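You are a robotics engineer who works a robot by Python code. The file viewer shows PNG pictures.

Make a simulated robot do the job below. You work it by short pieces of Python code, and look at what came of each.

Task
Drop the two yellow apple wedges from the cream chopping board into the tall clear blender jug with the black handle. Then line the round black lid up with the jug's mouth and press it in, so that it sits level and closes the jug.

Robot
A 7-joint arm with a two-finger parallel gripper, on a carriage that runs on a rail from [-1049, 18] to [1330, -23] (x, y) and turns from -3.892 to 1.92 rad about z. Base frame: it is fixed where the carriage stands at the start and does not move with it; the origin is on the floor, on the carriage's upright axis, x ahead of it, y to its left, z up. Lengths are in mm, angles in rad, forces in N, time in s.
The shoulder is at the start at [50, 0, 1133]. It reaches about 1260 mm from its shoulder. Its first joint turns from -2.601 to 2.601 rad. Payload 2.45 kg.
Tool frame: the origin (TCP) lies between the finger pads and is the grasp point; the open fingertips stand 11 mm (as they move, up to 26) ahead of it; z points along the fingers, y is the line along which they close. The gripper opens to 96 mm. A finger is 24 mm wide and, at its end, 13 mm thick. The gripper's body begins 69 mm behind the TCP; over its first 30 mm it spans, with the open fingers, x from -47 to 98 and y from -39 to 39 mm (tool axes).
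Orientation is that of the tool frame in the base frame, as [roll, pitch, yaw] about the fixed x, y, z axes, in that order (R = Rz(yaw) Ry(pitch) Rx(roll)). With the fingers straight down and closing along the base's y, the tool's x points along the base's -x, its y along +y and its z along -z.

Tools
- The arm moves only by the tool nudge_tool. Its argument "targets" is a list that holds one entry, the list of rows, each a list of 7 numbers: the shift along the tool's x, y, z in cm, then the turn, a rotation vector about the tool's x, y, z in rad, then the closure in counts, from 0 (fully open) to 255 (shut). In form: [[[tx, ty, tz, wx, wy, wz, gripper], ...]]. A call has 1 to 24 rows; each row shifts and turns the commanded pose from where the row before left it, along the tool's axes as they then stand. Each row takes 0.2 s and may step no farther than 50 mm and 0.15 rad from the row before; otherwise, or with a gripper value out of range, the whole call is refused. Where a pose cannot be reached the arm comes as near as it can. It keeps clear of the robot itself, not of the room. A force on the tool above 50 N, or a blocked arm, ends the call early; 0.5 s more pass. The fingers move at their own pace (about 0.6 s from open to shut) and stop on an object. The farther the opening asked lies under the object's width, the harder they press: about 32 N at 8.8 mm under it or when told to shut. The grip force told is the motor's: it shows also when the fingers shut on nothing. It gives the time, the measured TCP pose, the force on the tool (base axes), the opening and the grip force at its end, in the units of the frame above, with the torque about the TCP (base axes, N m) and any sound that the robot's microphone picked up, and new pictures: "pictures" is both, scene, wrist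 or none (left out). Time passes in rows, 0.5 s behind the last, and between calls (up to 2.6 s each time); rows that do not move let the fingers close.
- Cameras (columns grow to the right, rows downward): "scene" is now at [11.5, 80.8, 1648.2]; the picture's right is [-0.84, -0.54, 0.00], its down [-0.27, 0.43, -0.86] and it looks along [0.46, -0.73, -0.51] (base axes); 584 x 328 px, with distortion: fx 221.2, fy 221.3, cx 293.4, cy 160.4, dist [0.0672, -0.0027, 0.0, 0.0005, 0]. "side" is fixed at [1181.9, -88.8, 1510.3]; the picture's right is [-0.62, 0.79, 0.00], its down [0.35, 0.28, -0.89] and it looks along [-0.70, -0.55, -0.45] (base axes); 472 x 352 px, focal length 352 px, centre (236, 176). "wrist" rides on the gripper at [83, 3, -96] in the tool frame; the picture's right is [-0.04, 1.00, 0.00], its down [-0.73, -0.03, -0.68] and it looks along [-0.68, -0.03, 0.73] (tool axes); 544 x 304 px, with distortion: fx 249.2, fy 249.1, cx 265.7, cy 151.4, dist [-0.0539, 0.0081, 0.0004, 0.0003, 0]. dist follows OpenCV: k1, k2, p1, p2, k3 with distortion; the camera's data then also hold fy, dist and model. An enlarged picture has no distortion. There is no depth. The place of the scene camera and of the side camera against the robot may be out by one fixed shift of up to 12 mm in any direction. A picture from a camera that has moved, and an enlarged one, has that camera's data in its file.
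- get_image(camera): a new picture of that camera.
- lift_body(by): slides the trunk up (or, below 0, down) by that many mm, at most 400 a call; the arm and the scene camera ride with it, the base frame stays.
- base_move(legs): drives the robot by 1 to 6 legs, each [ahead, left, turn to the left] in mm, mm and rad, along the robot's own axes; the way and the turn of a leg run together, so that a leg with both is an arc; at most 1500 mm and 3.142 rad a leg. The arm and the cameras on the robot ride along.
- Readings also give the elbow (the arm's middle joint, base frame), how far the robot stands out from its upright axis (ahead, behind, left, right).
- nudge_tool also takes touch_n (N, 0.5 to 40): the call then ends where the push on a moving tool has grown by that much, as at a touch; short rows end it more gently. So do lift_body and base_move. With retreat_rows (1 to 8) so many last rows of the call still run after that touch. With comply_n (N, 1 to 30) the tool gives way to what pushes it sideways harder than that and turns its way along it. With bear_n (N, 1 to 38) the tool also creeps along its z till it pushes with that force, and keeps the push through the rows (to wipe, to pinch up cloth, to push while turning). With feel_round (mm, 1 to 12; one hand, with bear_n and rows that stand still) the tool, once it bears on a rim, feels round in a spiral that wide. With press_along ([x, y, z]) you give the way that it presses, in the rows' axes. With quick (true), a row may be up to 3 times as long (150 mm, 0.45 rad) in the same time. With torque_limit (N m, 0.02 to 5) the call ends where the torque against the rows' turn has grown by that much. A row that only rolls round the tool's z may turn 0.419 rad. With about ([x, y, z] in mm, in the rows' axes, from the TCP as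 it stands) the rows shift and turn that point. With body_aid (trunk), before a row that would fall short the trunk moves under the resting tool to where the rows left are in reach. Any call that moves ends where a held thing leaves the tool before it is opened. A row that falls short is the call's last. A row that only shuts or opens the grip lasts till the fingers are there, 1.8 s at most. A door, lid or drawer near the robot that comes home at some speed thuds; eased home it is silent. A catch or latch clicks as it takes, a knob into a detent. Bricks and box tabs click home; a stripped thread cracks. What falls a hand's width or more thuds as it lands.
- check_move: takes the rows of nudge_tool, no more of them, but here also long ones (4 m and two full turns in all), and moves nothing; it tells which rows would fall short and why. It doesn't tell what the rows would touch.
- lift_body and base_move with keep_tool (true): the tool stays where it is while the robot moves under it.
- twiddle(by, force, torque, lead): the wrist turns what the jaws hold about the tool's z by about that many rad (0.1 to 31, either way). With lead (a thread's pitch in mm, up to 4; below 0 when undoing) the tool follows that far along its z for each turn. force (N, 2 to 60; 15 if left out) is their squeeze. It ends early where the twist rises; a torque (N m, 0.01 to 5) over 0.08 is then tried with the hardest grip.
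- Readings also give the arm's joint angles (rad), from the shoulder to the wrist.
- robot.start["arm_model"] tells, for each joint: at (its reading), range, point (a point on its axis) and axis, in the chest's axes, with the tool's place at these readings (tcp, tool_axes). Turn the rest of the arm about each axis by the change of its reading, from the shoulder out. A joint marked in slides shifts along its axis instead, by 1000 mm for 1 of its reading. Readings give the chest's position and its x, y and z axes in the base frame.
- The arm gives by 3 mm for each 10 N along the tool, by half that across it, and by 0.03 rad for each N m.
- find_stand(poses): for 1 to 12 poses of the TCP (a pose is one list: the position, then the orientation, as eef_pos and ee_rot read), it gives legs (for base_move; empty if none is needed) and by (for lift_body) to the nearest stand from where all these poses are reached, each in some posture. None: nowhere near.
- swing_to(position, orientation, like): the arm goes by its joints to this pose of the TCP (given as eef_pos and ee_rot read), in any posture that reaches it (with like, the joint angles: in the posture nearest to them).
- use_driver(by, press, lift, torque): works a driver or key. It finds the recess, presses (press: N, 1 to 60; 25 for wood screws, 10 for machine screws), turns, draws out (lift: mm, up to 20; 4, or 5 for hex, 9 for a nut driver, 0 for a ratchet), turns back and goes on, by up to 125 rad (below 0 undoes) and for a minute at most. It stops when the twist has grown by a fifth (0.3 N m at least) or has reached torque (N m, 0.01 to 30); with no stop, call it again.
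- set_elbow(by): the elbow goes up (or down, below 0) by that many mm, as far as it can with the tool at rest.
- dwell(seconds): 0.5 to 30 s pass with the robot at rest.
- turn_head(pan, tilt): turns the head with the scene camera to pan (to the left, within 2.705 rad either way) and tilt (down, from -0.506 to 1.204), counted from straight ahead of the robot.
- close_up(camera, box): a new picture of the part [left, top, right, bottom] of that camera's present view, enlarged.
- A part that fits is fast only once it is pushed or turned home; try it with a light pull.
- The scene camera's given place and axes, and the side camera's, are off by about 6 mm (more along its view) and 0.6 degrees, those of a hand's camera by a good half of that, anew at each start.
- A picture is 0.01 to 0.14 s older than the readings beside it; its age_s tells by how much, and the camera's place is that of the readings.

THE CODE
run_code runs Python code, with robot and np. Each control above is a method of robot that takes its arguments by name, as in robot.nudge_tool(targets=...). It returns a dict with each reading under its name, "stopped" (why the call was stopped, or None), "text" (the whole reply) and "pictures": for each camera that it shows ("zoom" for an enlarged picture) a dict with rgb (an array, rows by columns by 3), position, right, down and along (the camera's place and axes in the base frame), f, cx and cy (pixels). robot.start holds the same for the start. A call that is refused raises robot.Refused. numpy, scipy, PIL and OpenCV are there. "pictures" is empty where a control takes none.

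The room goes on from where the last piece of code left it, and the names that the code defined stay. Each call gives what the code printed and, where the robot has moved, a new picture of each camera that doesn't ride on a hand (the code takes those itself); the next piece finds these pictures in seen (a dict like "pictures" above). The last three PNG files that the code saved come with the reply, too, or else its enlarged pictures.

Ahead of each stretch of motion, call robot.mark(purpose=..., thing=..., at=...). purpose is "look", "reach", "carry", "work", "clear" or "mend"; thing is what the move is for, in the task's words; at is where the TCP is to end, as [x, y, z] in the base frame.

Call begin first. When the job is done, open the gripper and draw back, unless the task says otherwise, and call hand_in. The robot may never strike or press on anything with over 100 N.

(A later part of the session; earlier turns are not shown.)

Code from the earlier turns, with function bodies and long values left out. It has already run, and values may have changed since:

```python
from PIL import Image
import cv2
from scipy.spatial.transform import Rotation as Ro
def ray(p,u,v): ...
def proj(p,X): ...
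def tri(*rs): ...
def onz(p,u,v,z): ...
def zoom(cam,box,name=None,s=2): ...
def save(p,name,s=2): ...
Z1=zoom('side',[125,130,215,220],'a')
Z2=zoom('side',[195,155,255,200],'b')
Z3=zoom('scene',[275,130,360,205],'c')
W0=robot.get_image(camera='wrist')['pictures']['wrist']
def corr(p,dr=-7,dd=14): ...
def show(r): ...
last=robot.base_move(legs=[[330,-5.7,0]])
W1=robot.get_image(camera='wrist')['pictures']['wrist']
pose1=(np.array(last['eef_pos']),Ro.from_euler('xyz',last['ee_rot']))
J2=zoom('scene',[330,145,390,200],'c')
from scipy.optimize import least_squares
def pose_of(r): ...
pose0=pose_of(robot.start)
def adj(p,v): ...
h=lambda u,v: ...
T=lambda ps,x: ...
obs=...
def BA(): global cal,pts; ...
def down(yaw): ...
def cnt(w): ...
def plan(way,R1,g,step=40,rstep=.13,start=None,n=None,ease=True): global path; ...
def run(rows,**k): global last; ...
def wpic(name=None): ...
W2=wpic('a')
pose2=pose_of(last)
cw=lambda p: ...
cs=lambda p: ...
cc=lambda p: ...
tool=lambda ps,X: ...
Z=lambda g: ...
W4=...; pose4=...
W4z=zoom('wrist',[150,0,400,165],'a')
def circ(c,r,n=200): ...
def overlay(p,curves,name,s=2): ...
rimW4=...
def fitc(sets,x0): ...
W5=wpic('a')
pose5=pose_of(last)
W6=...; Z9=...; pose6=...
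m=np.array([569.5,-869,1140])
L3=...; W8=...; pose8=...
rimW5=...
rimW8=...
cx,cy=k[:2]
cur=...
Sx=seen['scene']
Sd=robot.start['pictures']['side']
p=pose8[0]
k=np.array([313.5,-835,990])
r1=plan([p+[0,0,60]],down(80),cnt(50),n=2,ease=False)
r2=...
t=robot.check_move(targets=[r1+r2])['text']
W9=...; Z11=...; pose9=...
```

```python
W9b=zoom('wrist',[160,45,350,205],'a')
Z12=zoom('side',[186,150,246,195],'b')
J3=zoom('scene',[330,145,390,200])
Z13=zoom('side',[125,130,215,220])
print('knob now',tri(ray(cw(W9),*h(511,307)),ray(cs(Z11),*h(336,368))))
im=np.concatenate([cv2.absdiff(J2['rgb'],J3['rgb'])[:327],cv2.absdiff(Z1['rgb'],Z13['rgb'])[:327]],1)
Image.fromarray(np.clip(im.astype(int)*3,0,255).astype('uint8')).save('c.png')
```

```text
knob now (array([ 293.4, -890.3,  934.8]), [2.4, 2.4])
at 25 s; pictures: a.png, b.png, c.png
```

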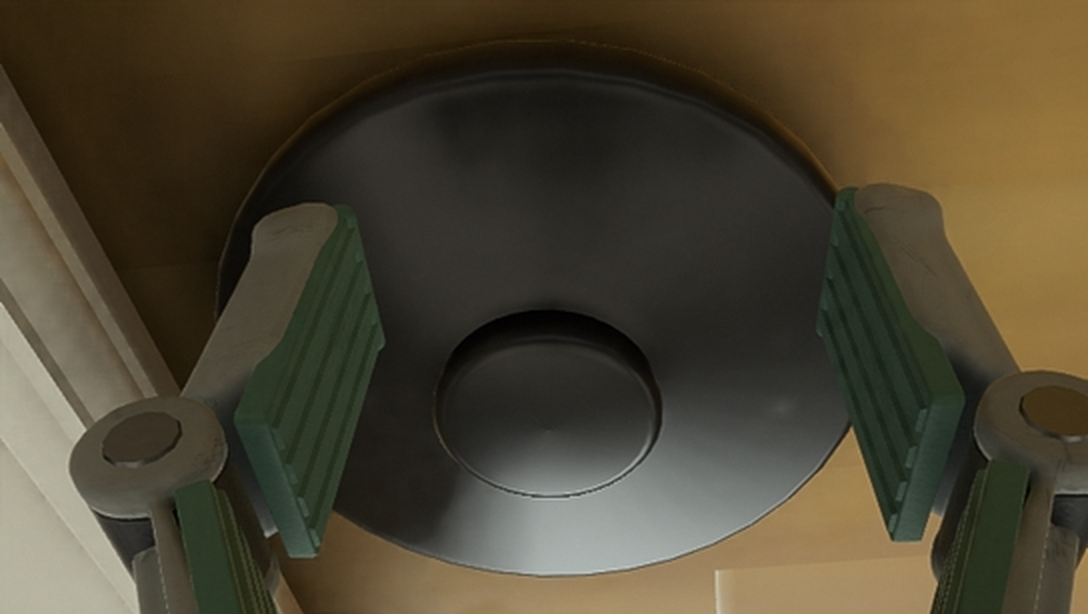

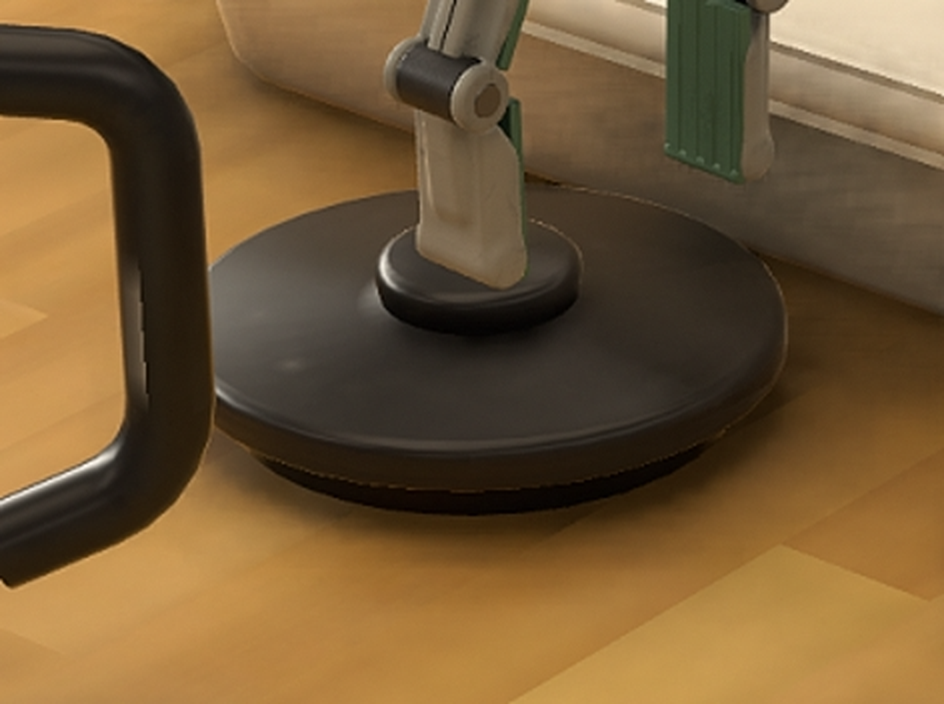

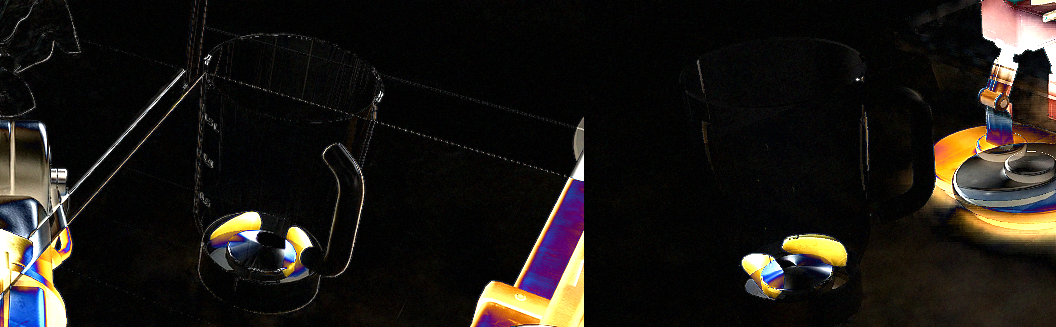

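```python
for z in (934,937.3,940):print('knob',z,onz(cw(W9b),*h(548,428),z),onz(cs(Z12),*h(479,257),z))
for a_,b_ in (((350,208),(740,182)),((385,343),(665,155))):
    X,e=tri(ray(cw(W9b),*h(*a_)),ray(cs(Z12),*h(*b_)));print('pad',tool(pose9,X),e)
print('knuckle',tool(pose9,tri(ray(cw(W9),*h(298,318)),ray(cs(Z11),*h(527,188)))[0]))
for z in (965,975,985,990):
    print(z,onz(cw(W9),*h(165,0),z),onz(cw(W9),*h(315,292),z),onz(cw(W9),*h(385,430),z),'|',onz(cs(Z11),*h(62,120),z),onz(cs(Z11),*h(600,305),z),onz(cs(Z11),*h(940,425),z))
Sx=seen['scene']
print('bowl',tri(ray(cc(Sx),519,191),ray(cs(Sd),243,106)))
print('box corner',tri(ray(cc(Sx),476,181),ray(cs(Sd),212,121)))
kn=[h(*x) for x in [(436,412),(452,458),(495,488),(550,497),(610,483),(648,450),(661,408)]]
fl=[h(*x) for x in [(360,533),(450,566),(550,576),(660,563),(760,523),(825,465),(218,290),(232,230)]]
for L,z in((kn,935.5),(fl,921)):
    X=np.array([onz(cw(W9b),*uv,z)[:2] for uv in L]);s=least_squares(lambda x:np.linalg.norm(X-x[:2],axis=1)-x[2],[293,-890,40]);print(z,s.x,np.abs(s.fun).max().round(1))
```

```text
knob 934 [ 293.3 -897.5  934. ] [ 292.9 -888.5  934. ]
knob 937.3 [ 293.9 -894.3  937.3] [ 298.1 -883.8  937.3]
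knob 940 [ 294.4 -891.7  940. ] [ 302.4 -880.   940. ]
pad [ 12.6 -34.5  20.6] [0.3, 0.3]
pad [-11.5 -34.4  21.1] [0.2, 0.2]
knuckle [ 15.5 -45.  -27.5]
965 [ 241.7 -767.5  965. ] [ 238.9 -850.1  965. ] [ 234.5 -928.8  965. ] | [  230.9 -1091.    965. ] [ 242.8 -802.7  965. ] [ 250.9 -650.9  965. ]
975 [ 248.5 -766.5  975. ] [ 245.9 -842.1  975. ] [ 241.9 -914.   975. ] | [  248.8 -1072.3   975. ] [ 260.4 -789.4  975. ] [ 268.4 -640.4  975. ]
985 [ 255.3 -765.6  985. ] [ 252.9 -834.   985. ] [ 249.3 -899.2  985. ] | [  266.7 -1053.7   985. ] [ 278.  -776.2  985. ] [ 285.9 -630.   985. ]
990 [ 258.6 -765.1  990. ] [ 256.4 -830.   990. ] [ 252.9 -891.8  990. ] | [  275.6 -1044.3   990. ] [ 286.9 -769.5  990. ] [ 294.7 -624.8  990. ]
bowl (array([   0.6, -982.8, 1080.7]), [3.9, 3.9])
box corner (array([  104.8, -1072.8,  1025.7]), [0.7, 0.7])
935.5 [ 293.7 -894.3   24.1] 0.5
921 [ 293.1 -895.6   73.3] 0.9
at 25 s; pictures: none, as the robot has not moved
```

```python
print(onz(cs(Z2),*h(456,259),937.3),onz(cc(L3),*h(613,258),937.3),onz(cc(Z3),*h(790,474),937.3),onz(cw(W8),*h(30,133),937.3))
W9c=zoom('wrist',[160,45,350,205]);Z12c=zoom('side',[186,150,246,195]);L4=zoom('scene',[395,185,451,225])
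print(np.abs(W9c['rgb'].astype(int)-W9b['rgb']).mean(),np.abs(Z12c['rgb'].astype(int)-Z12['rgb']).mean())
def lidc(k):
    cx,cy,z=k;return [(circ([cx,cy,z-2],24.5,40),(255,0,0)),(circ([cx,cy,z-16],72.5,90),(0,255,255)),(circ([cx,cy,z-24],72.5,90),(255,255,0)),(circ([cx,cy,z-37],62,90),(255,0,255))]
pads=(np.array([T(pose9,[sx*11.6,sy*33.2,21.5]) for sx in(-1,1) for sy in (-1,1)]),(255,255,255))
cur=lidc([293.5,-894.5,937.3])+[pads]
overlay(cw(W9c),cur,'a');overlay(cs(Z12c),cur,'b');overlay(cc(L4),cur,'c')
```

```text
[ 314.3 -833.7  937.3] [ 313.7 -835.5  937.3] [ 313.4 -835.5  937.3] [ 317.8 -833.2  937.3]
3.9199778852909244 0.7979062339496662
at 25 s; pictures: a.png, b.png, c.png
```

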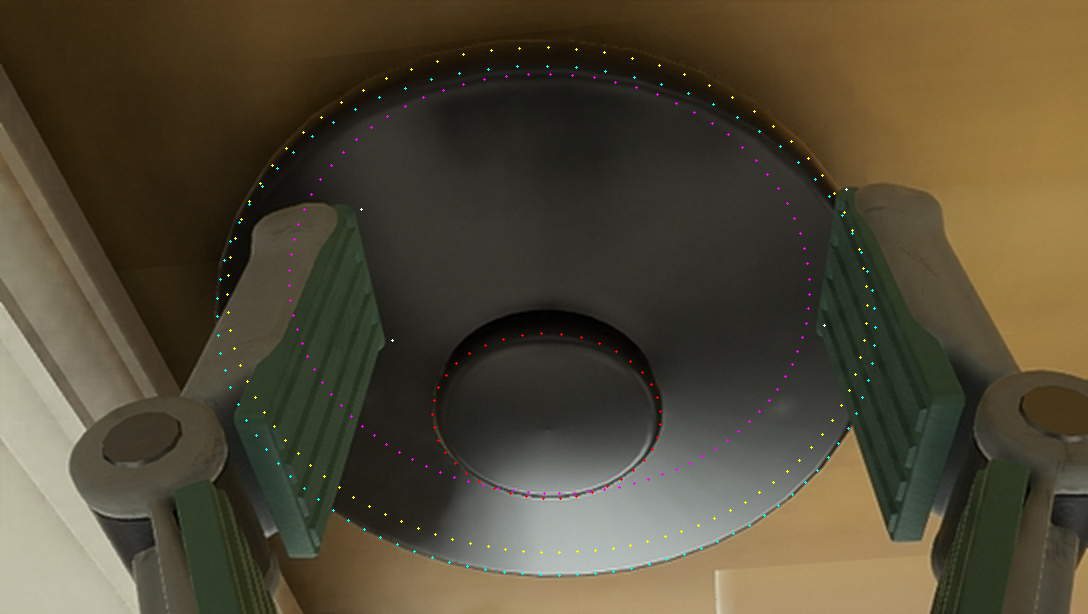

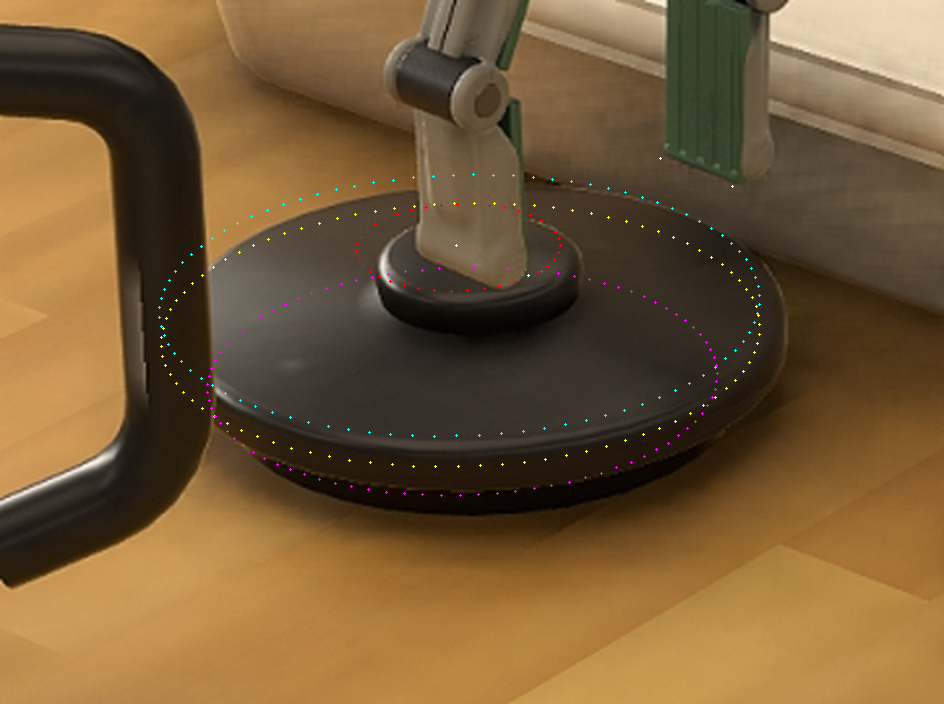

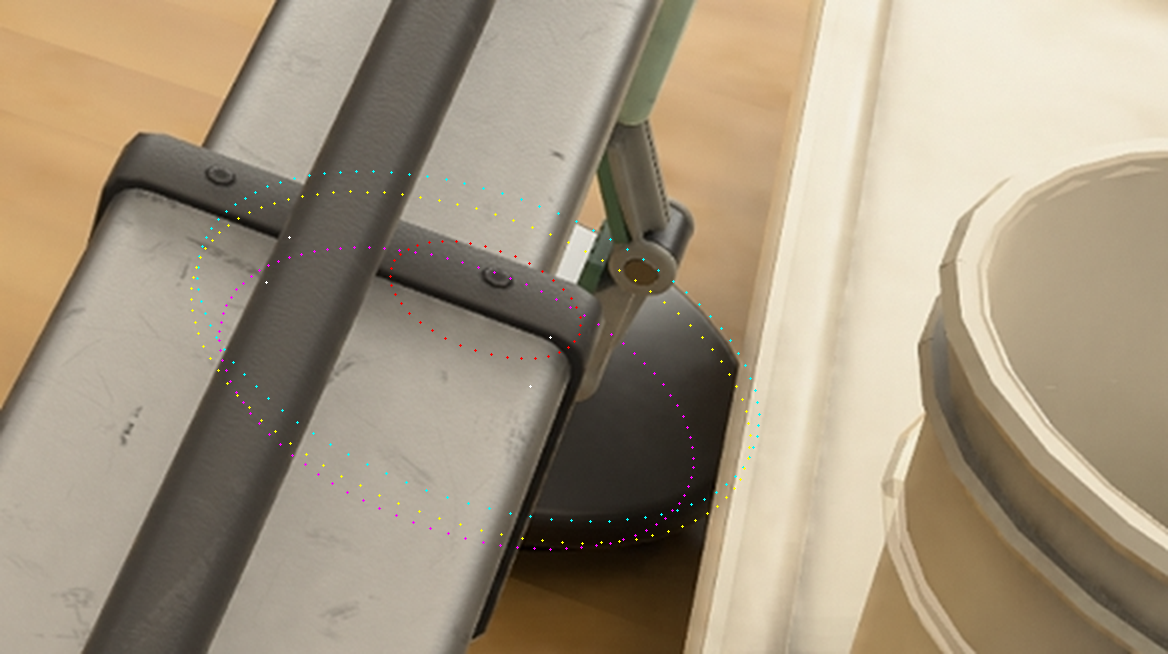

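```python
robot.mark(purpose='reach',thing='round black lid',at=[294,-891,953])
rows=plan([[298,-875,990],[294,-891,975]],down(20),cnt(66),rstep=.145)
print(np.array(path));t=robot.check_move(targets=[rows])['text'];print(t)
if 'every row' in t:
    run(rows);pose10=pose_of(last);W10=zoom('wrist',[135,0,405,170],'a');Z14=zoom('side',[186,145,246,190],'b')
```

```text
[[ 311.4 -838.2  989.3]
 [ 308.9 -845.   989.2]
 [ 306.5 -851.8  988.8]
 [ 304.2 -858.5  988.1]
 [ 301.9 -865.2  986.9]
 [ 299.7 -871.9  985.3]
 [ 297.6 -878.3  983. ]
 [ 295.8 -884.5  979.8]
 [ 294.6 -888.9  976.8]
 [ 294.  -891.   975. ]]
every row is in reach
time: 27.9 | eef_pos: [291.6, -891.9, 973.6] | ee_rot: [3.141, -0.002, 0.349] | wrist_force: [-0.5, -0.4, 0.1] | wrist_torque: [-0.03, 0.01, 0.01] | width: 66.4 | grip_force: 0.0 | joint angles: [1.66, 1.635, 0.216, 0.216, 0.002, -1.634, 1.127] |  
STOP: None 
 , tilt: [-1.005, 0.534]
at 28 s; pictures: scene, side, a.png, b.png
```

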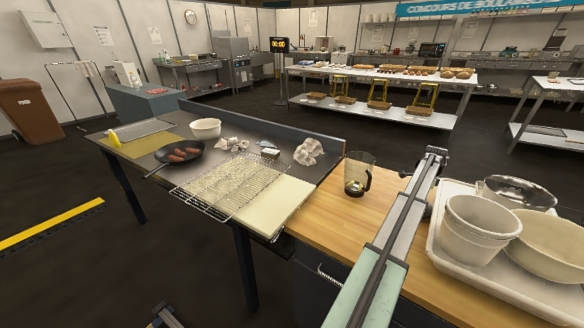

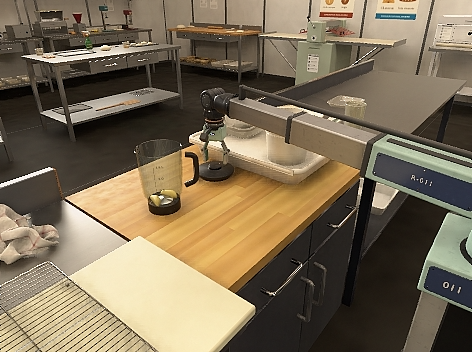

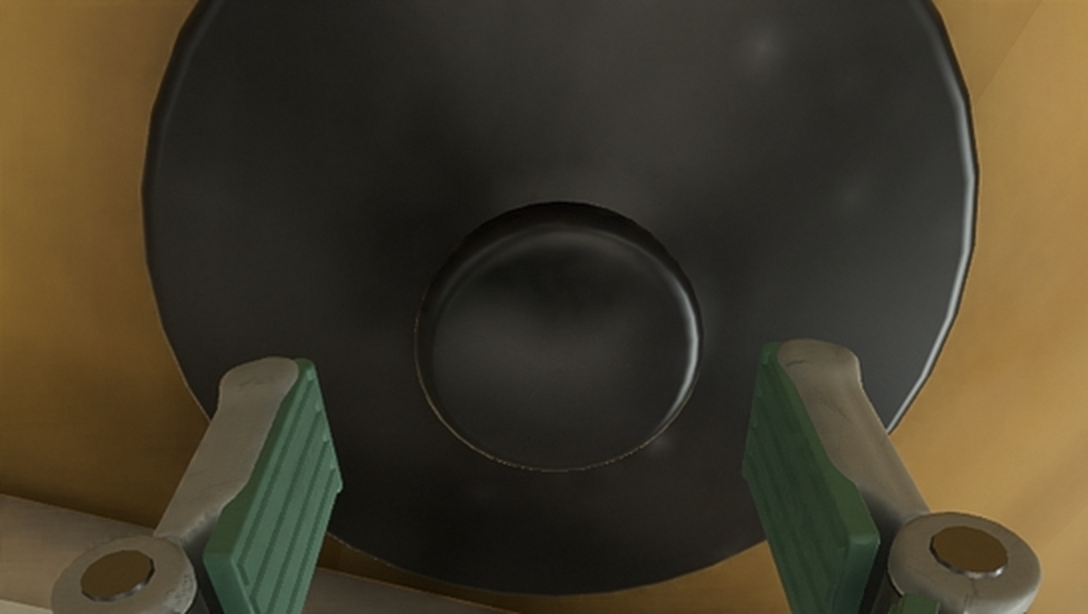

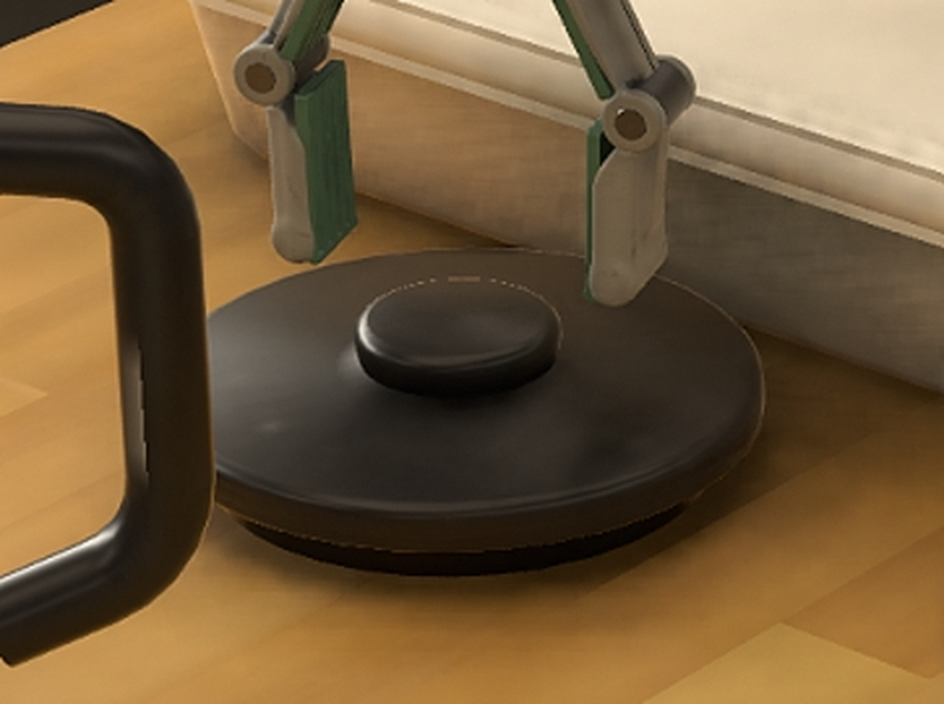

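```python
kn=[h(*x) for x in [(416,345),(428,398),(470,446),(520,467),(560,471),(620,459),(675,417),(703,340)]]
fl=[h(*x) for x in [(142,190),(160,315),(205,415),(350,548),(440,582),(550,596),(660,583),(760,544),(895,425),(950,320),(978,175)]]
for L,z in((kn,935.5),(fl,921)):
    X=np.array([onz(cw(W10),*uv,z)[:2] for uv in L]);s=least_squares(lambda x:np.linalg.norm(X-x[:2],axis=1)-x[2],[293,-890,40]);print(z,s.x,np.abs(s.fun).max().round(1),tool(pose10,np.r_[s.x[:2],z]))
print(onz(cs(Z14),*h(459,320),937.3),tri(ray(cw(W10),*h(559,358)),ray(cs(Z14),*h(459,320))))
for a_,b_ in (((765,344),(317,263)),((743,470),(357,222)),((311,361),(587,297))):
    X,e=tri(ray(cw(W10),*h(*a_)),ray(cs(Z14),*h(*b_)));print('pad',tool(pose10,X),e)
for uv in ((765,344),(743,470),(311,361),(342,486)):print(tool(pose10,onz(cw(W10),*h(*uv),pose10[0][2]-21.3)))
for uv in ((317,263),(357,222),(587,297)):print(tool(pose10,onz(cs(Z14),*h(*uv),pose10[0][2]-21.3)))
```

```text
935.5 [ 295.8 -892.4   24.2] 0.2 [ 3.7  1.8 38.1]
921 [ 294.8 -892.6   72.4] 0.5 [ 2.7  1.7 52.6]
[ 294.6 -893.2  937.3] (array([ 297.2, -891.4,  938.7]), [0.4, 0.4])
pad [16.3 31.8 19.3] [0.7, 0.7]
pad [-5.3 30.6 17.6] [0.3, 0.3]
pad [ 15.5 -35.1  19.4] [0.6, 0.6]
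[14.8 31.7 21.3]
[-8.5 31.4 21.3]
[ 14.9 -35.2  21.3]
[ -8.9 -35.1  21.3]
[12.4 34.3 21.3]
[-12.8  34.2  21.3]
[ 10.9 -33.9  21.3]
at 28 s; pictures: none, as the robot has not moved
```

```python
def campose(p):
    M=np.stack([p['right'],p['down'],p['along']],1);return p['position'],Ro.from_matrix(M)
for W,ps in((W0,pose0),(W1,pose1),(W2,pose2),(W4,pose4),(W4z,pose4),(W5,pose5),(W6,pose6),(W8,pose8),(W9,pose9),(W9b,pose9),(W10,pose10)):
    c,Rc=campose(W);print(tool(ps,c),(ps[1].inv()*Rc).as_euler('xyz')*1000)
r=robot.get_image(camera='wrist');print(r['text']);print(r.keys());Wn=r['pictures']['wrist'];print(tool(pose10,Wn['position']))
W10b=zoom('wrist',[135,0,405,170],'a');Z14b=zoom('side',[186,145,246,190],'b')
```

```text
[ 81.5   3.4 -96.4] [-748.2   -0.  1610. ]
[ 81.7   4.1 -97.1] [-744.6    0.8 1606.6]
[ 82.5   2.8 -96.3] [-745.9   -0.1 1609.6]
[ 83.1   3.7 -98.4] [-746.1    1.2 1609.4]
[ 83.1   3.7 -98.4] [-746.1    1.2 1609.4]
[ 81.3   2.7 -98.3] [-747.8    0.9 1612.2]
[ 84.3   3.6 -96.8] [-746.2    0.5 1613.6]
[ 81.3   3.7 -96.9] [-744.4    1.3 1609.8]
[ 82.4   3.5 -96.8] [-747.    -0.3 1613.5]
[ 82.4   3.5 -96.8] [-747.    -0.3 1613.5]
[ 85.4   2.2 -96.6] [-747.9    1.8 1610.2]
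taken
dict_keys(['stopped', 'text', 'taken', 'pictures'])
[ 85.4   2.2 -96.6]
at 28 s; pictures: a.png, b.png
```

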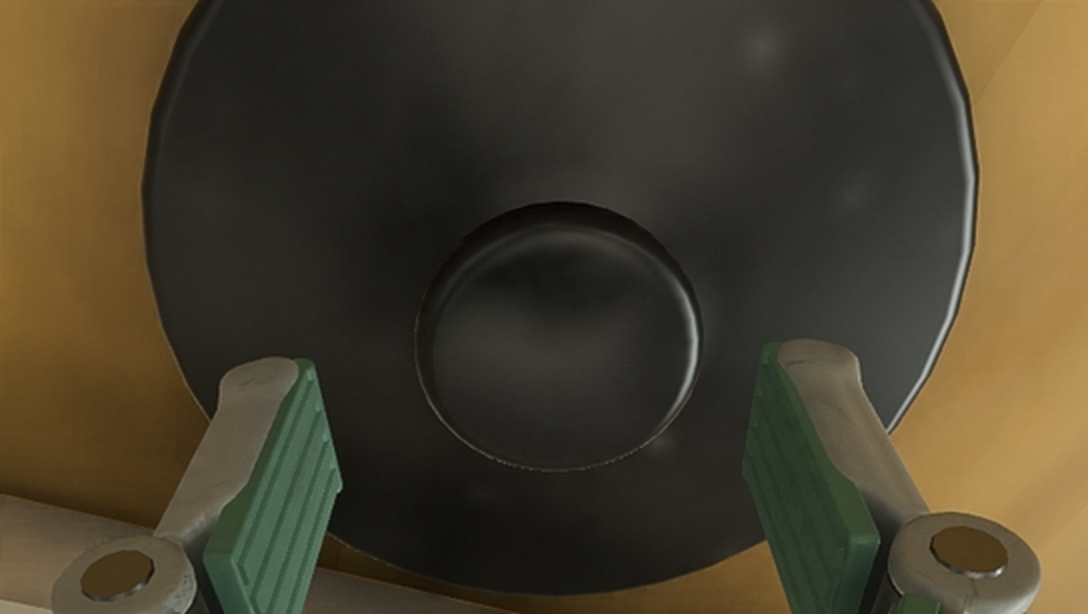

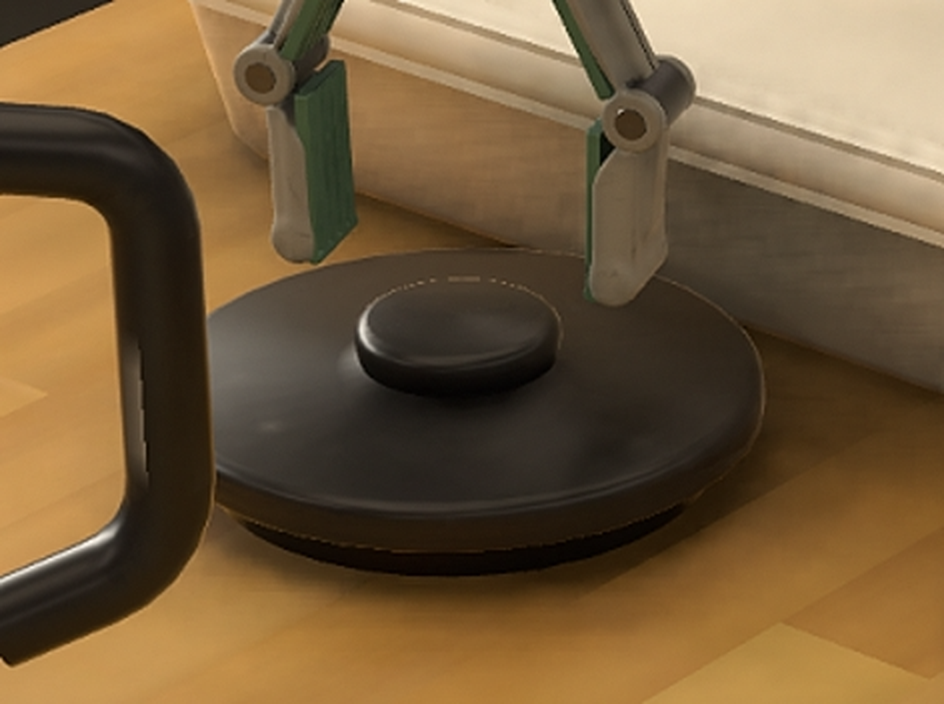

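```python
rows=[[0,.2,1.0,0,0,0,cnt(62)],[0,.14,.75,0,0,0,cnt(62)],[0,0,.4,0,0,0,cnt(62)],Z(cnt(62)),Z(cnt(34))]
run(rows);pose11=pose_of(last);W11=wpic('a');Z15=zoom('side',[186,145,246,190],'b')
```

```text
time: 29.9 | eef_pos: [294.6, -894.8, 952.4] | ee_rot: [3.139, 0.006, 0.351] | wrist_force: [0.7, -1.0, 1.0] | mean force: [0.23, -0.09, 0.24] | wrist_torque: [-0.06, -0.06, 0.03] | width: 51.3 | grip_force: 31.9 | joint angles: [1.656, 1.611, 0.216, 0.216, -0.003, -1.606, 1.131] |  
STOP: None 
 , tilt: [-1.005, 0.534]
at 30 s; pictures: scene, side, a.png, b.png
```

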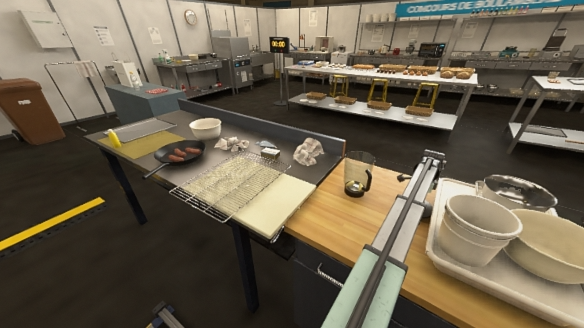

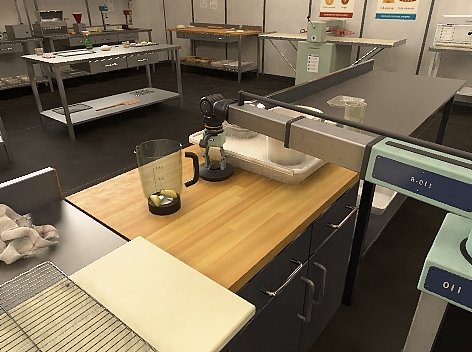

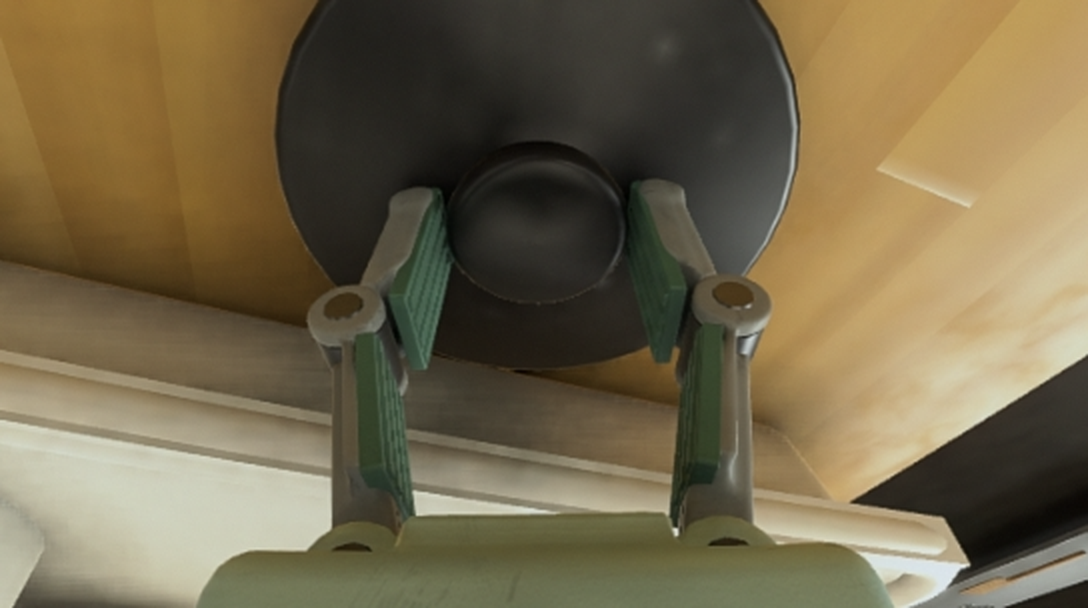

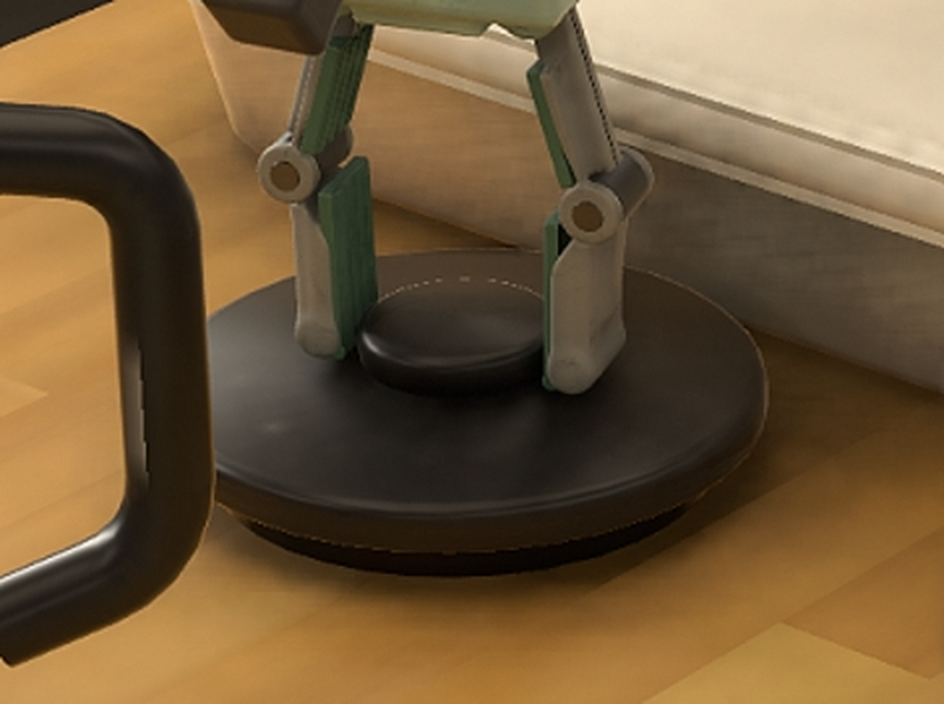

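```python
G=cnt(34);J=np.array([570.3,-870.5,1172])
robot.mark(purpose='carry',thing='round black lid to the jug mouth',at=[570.3,-870.5,1150])
p=pose11[0];m=np.array([348,-890,1015.])
r1=plan([p+[2,0,16],[338,-891,965],m],down(20),G,n=5,ease=False);print(np.array(path))
r2=plan([[362,-889,1130],[345,-888,1235],[520,-876,1215],J],down(20),G,step=40,start=(m,down(20)));print(np.array(path))
t=robot.check_move(targets=[r1+r2])['text'];print(t)
if 'every row' in t:
    run(r1+r2);pose12=pose_of(last);W12=wpic('a');Z16=zoom('side',[122,112,192,166],'b');J4=zoom('scene',[330,135,390,190],'c')
```

```text
[[ 306.2 -893.9  964.1]
 [ 321.1 -892.5  972.7]
 [ 333.9 -891.3  984.1]
 [ 342.9 -890.5  998.6]
 [ 348.  -890.  1015. ]]
[[ 350.2 -889.8 1035.3]
 [ 353.9 -889.4 1072.3]
 [ 359.6 -888.7 1109.1]
 [ 371.  -887.5 1144.4]
 [ 392.2 -885.6 1174.6]
 [ 423.6 -882.9 1194. ]
 [ 459.7 -880.  1201.5]
 [ 496.7 -877.  1200.1]
 [ 532.7 -874.  1191.7]
 [ 558.1 -871.7 1180.4]
 [ 570.3 -870.5 1172. ]]
every row is in reach
time: 33.6 | eef_pos: [569.8, -871.2, 1171.8] | ee_rot: [3.14, -0.002, 0.349] | wrist_force: [-0.4, -0.4, -0.7] | wrist_torque: [0.01, -0.01, -0.04] | width: 51.3 | grip_force: 31.6 | joint angles: [1.346, 1.852, 0.232, 0.232, 0.002, -1.85, 1.443] |  
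STOP: None 
 , tilt: [-1.005, 0.534]
at 34 s; pictures: scene, side, a.png, b.png, c.png
```

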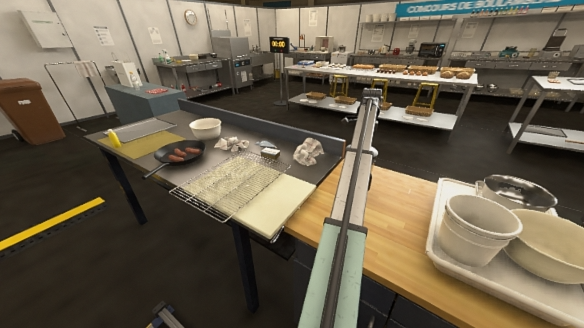

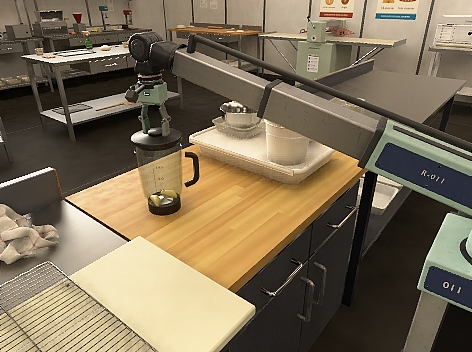

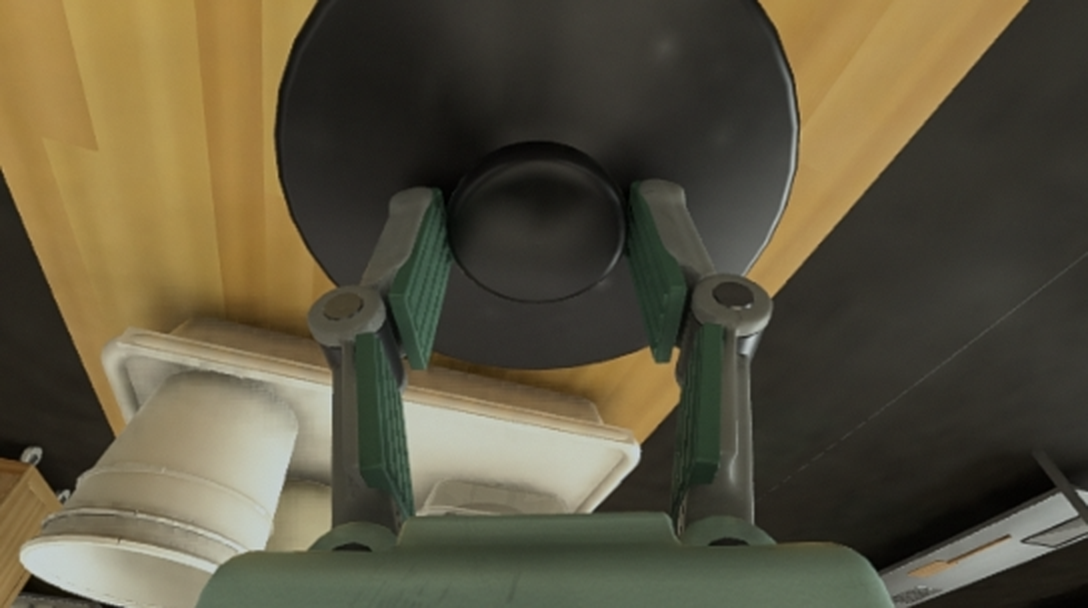

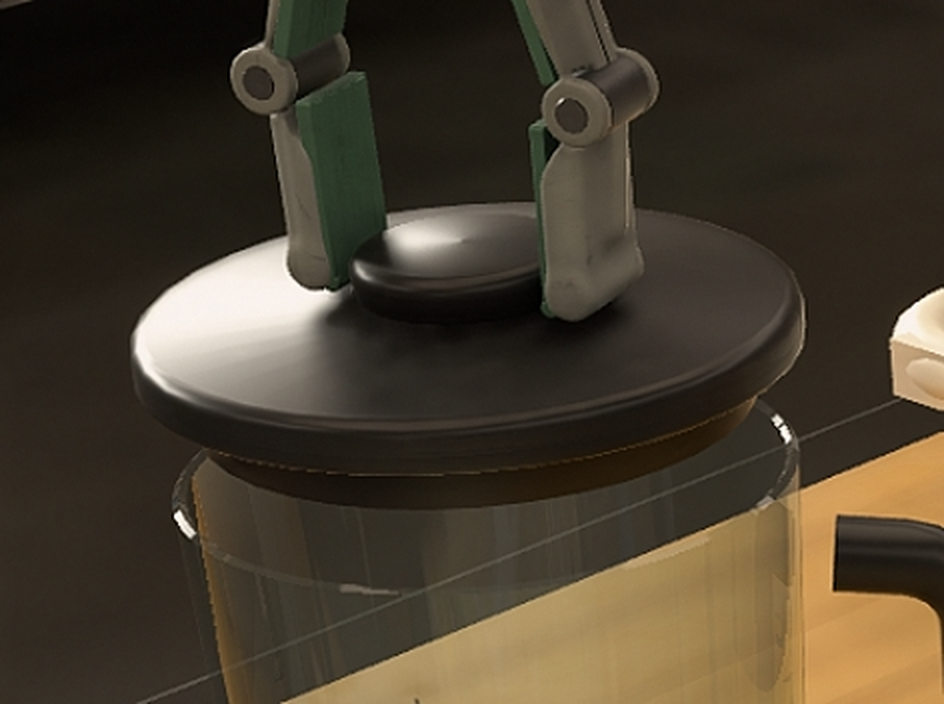

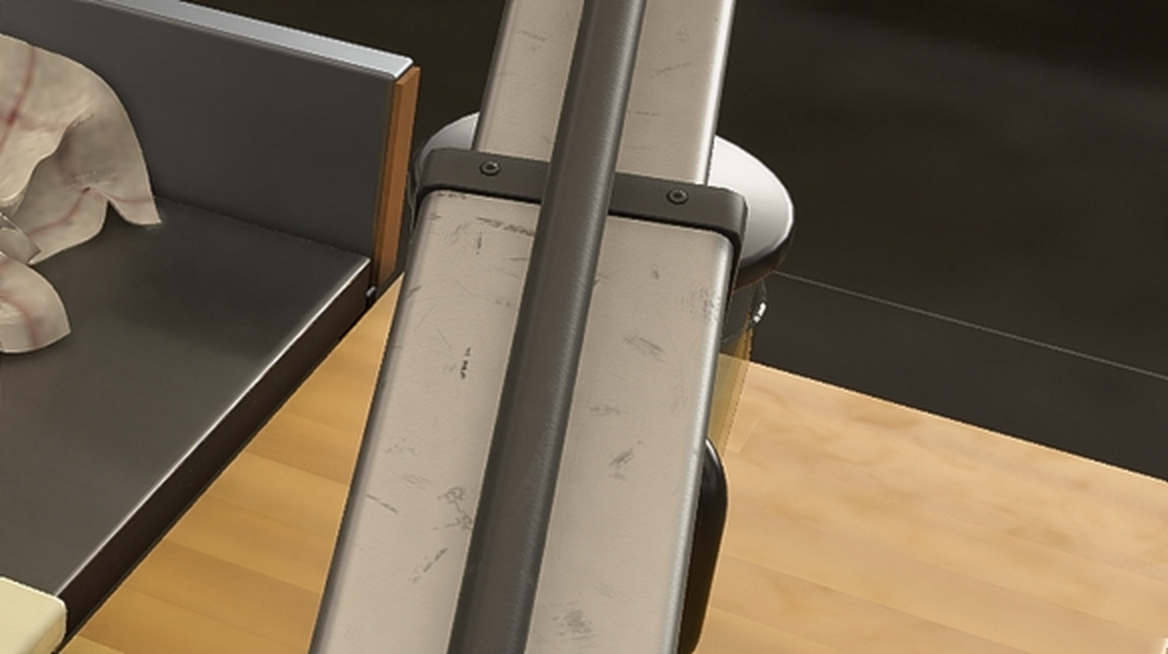

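```python
def samepose(p,q):
    r=dict(p)
    for k in('position','right','down','along'):r[k]=q[k]
    return r
def lat(p,L):
    o=p['position'];v=J[:2]-o[:2];D=np.linalg.norm(v);v/=D;n=np.array([-v[1],v[0]]);out=[]
    for uv in L:
        d=ray(p,*h(*uv))[1][:2];d/=np.linalg.norm(d);out.append(D*(d@n))
    return np.array(out),round(float(np.mean(out)),1),n.round(2).tolist()
print('side lid',lat(cs(Z16),[(131,358),(805,318)]),'rim',lat(cs(Z16),[(172,508),(801,455)]))
print('scene lid',lat(cc(J4),[(409,190),(794,222)]),'rim',lat(cc(samepose(J2,J4)),[(407,133),(767,182)]),lat(cc(J4),[(767,302)]))
P=pose12[0]
overlay(cs(Z16),lidc([P[0],P[1],P[2]-15])+[(circ([570.3,-870.5,1103],70.5,90),(0,255,0))],'a')
```

```text
side lid (array([ 73.4, -74.1]), -0.4, [0.78, -0.62]) rim (array([ 69.4, -70.9]), -0.7, [0.78, -0.62])
scene lid (array([ 71.6, -74.3]), -1.4, [0.97, 0.24]) rim (array([ 69.4, -70.5]), -0.5, [0.97, 0.24]) (array([-70.7]), -70.7, [0.97, 0.24])
at 34 s; pictures: a.png
```

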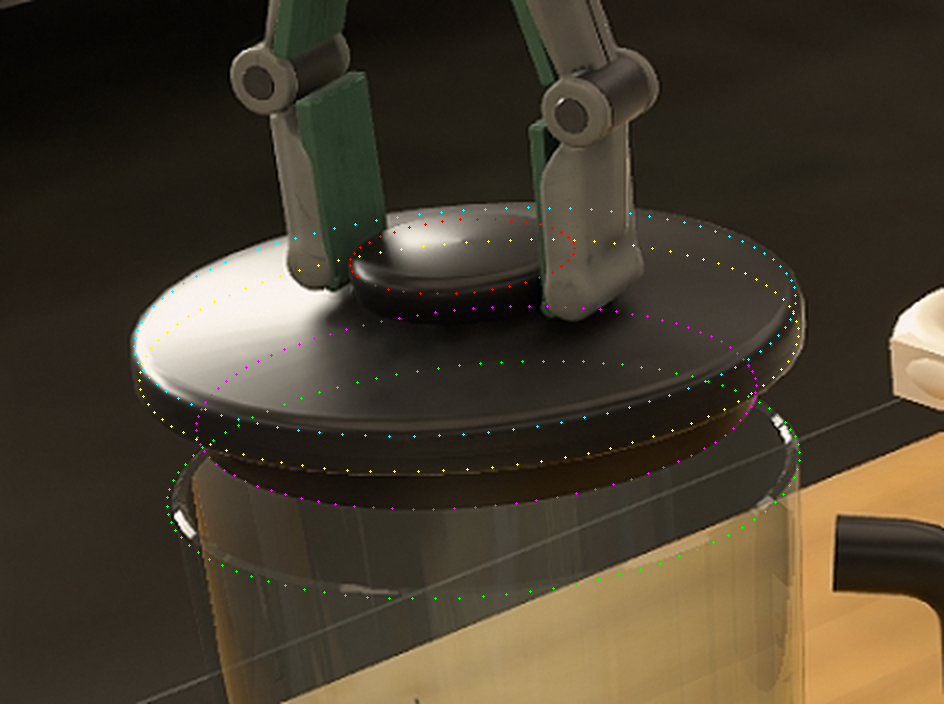

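```python
robot.mark(purpose='work',thing='round black lid pressed into the jug mouth',at=[570.4,-870.2,1142])
p=pose12[0]
r1=plan([p+[.6,1.1,-12]],down(20),G,n=2,ease=False)
rows=r1+[[0,0,.3,0,0,0,G]]*7
run(rows,touch_n=6);W13=wpic('a');Z17=zoom('side',[122,112,192,166],'b')
```

```text
time: 36.3 | eef_pos: [571.6, -870.2, 1144.5] | ee_rot: [3.139, 0.002, 0.35] | wrist_force: [-0.1, -0.3, 1.2] | wrist_torque: [0.05, 0.01, -0.02] | width: 51.3 | grip_force: 31.6 | joint angles: [1.344, 1.822, 0.227, 0.227, -0.002, -1.82, 1.443] |  
STOP: stopped in row 9: the force on the tool changed by as much as was asked; the commanded pose now lies on the row's line, as far along as the tool got 
 , tilt: [-1.005, 0.534]
stopped in row 9: the force on the tool changed by as much as was asked; the commanded pose now lies on the row's line, as far along as the tool got
at 36 s; pictures: scene, side, a.png, b.png
```

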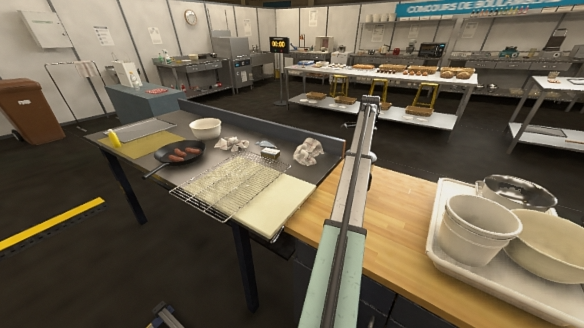

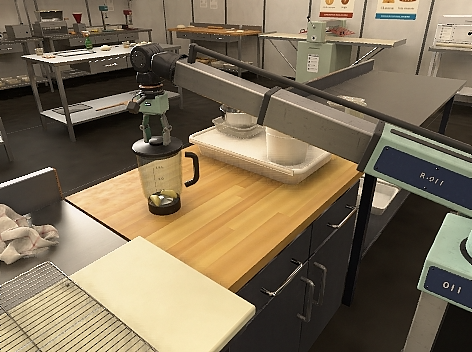

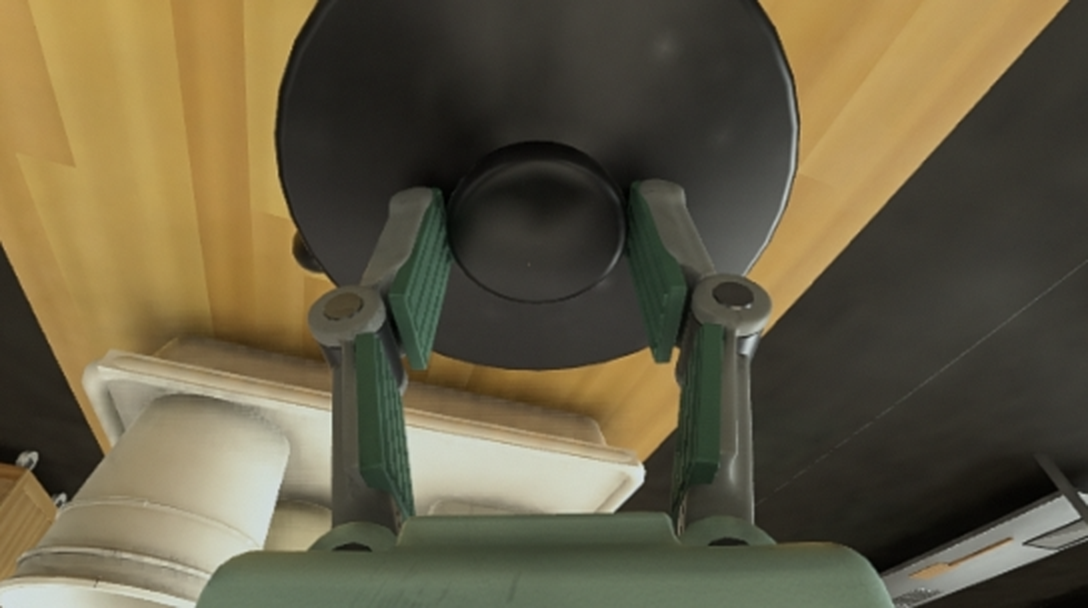

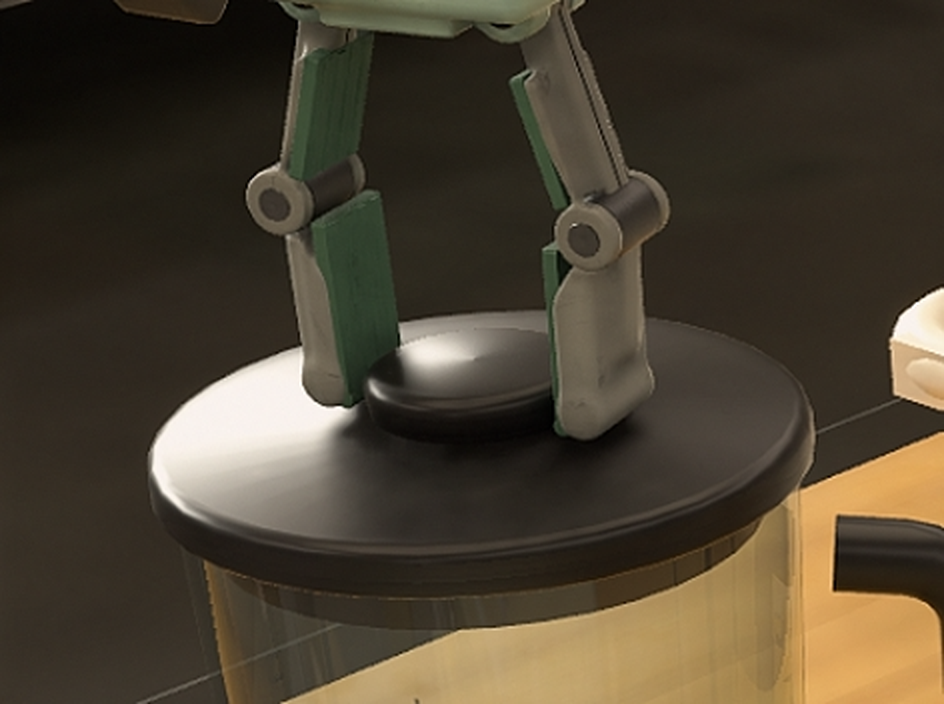

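```python
run([Z(G)]*6,bear_n=30);print(last['text']);W14=wpic('a');Z18=zoom('side',[122,112,192,166],'b')
```

```text
time: 37.6 | eef_pos: [571.6, -870.0, 1144.5] | ee_rot: [3.139, 0.004, 0.35] | wrist_force: [0.8, -4.1, 28.2] | mean force: [0.65, -2.08, 19.84] | wrist_torque: [-0.08, -0.03, -0.01] | width: 51.3 | grip_force: 32.3 | joint angles: [1.344, 1.82, 0.229, 0.229, -0.003, -1.819, 1.443] |  
STOP: None 
 , tilt: [-1.005, 0.534]
time: 37.6
eef_pos: [571.6, -870.0, 1144.5]
ee_rot: [3.139, 0.004, 0.35]
wrist_force: [0.8, -4.1, 28.2]
mean force: [0.65, -2.08, 19.84]
wrist_torque: [-0.08, -0.03, -0.01]
width: 51.3
grip_force: 32.3
joint angles: [1.344, 1.82, 0.229, 0.229, -0.003, -1.819, 1.443]
elbow: [548.6, -779.6, 1333.4]
joints allow a turn about the tool's z of: [1.571, -4.363]
trunk travel left (down, up): [-638.0, 72.0]
robot x, y, heading: [327.0, -4.6, -0.001]
stands out: [1217.0, 1586.0, 247.0, 908.0]
chest position: [324.6, -3.8, 1132.8]
chest axes: [[1.0, -0.0044, 0.0006], [0.0044, 1.0, -0.002], [-0.0006, 0.002, 1.0]]
head pan, tilt: [-1.005, 0.534]
at 38 s; pictures: scene, side, a.png, b.png
```

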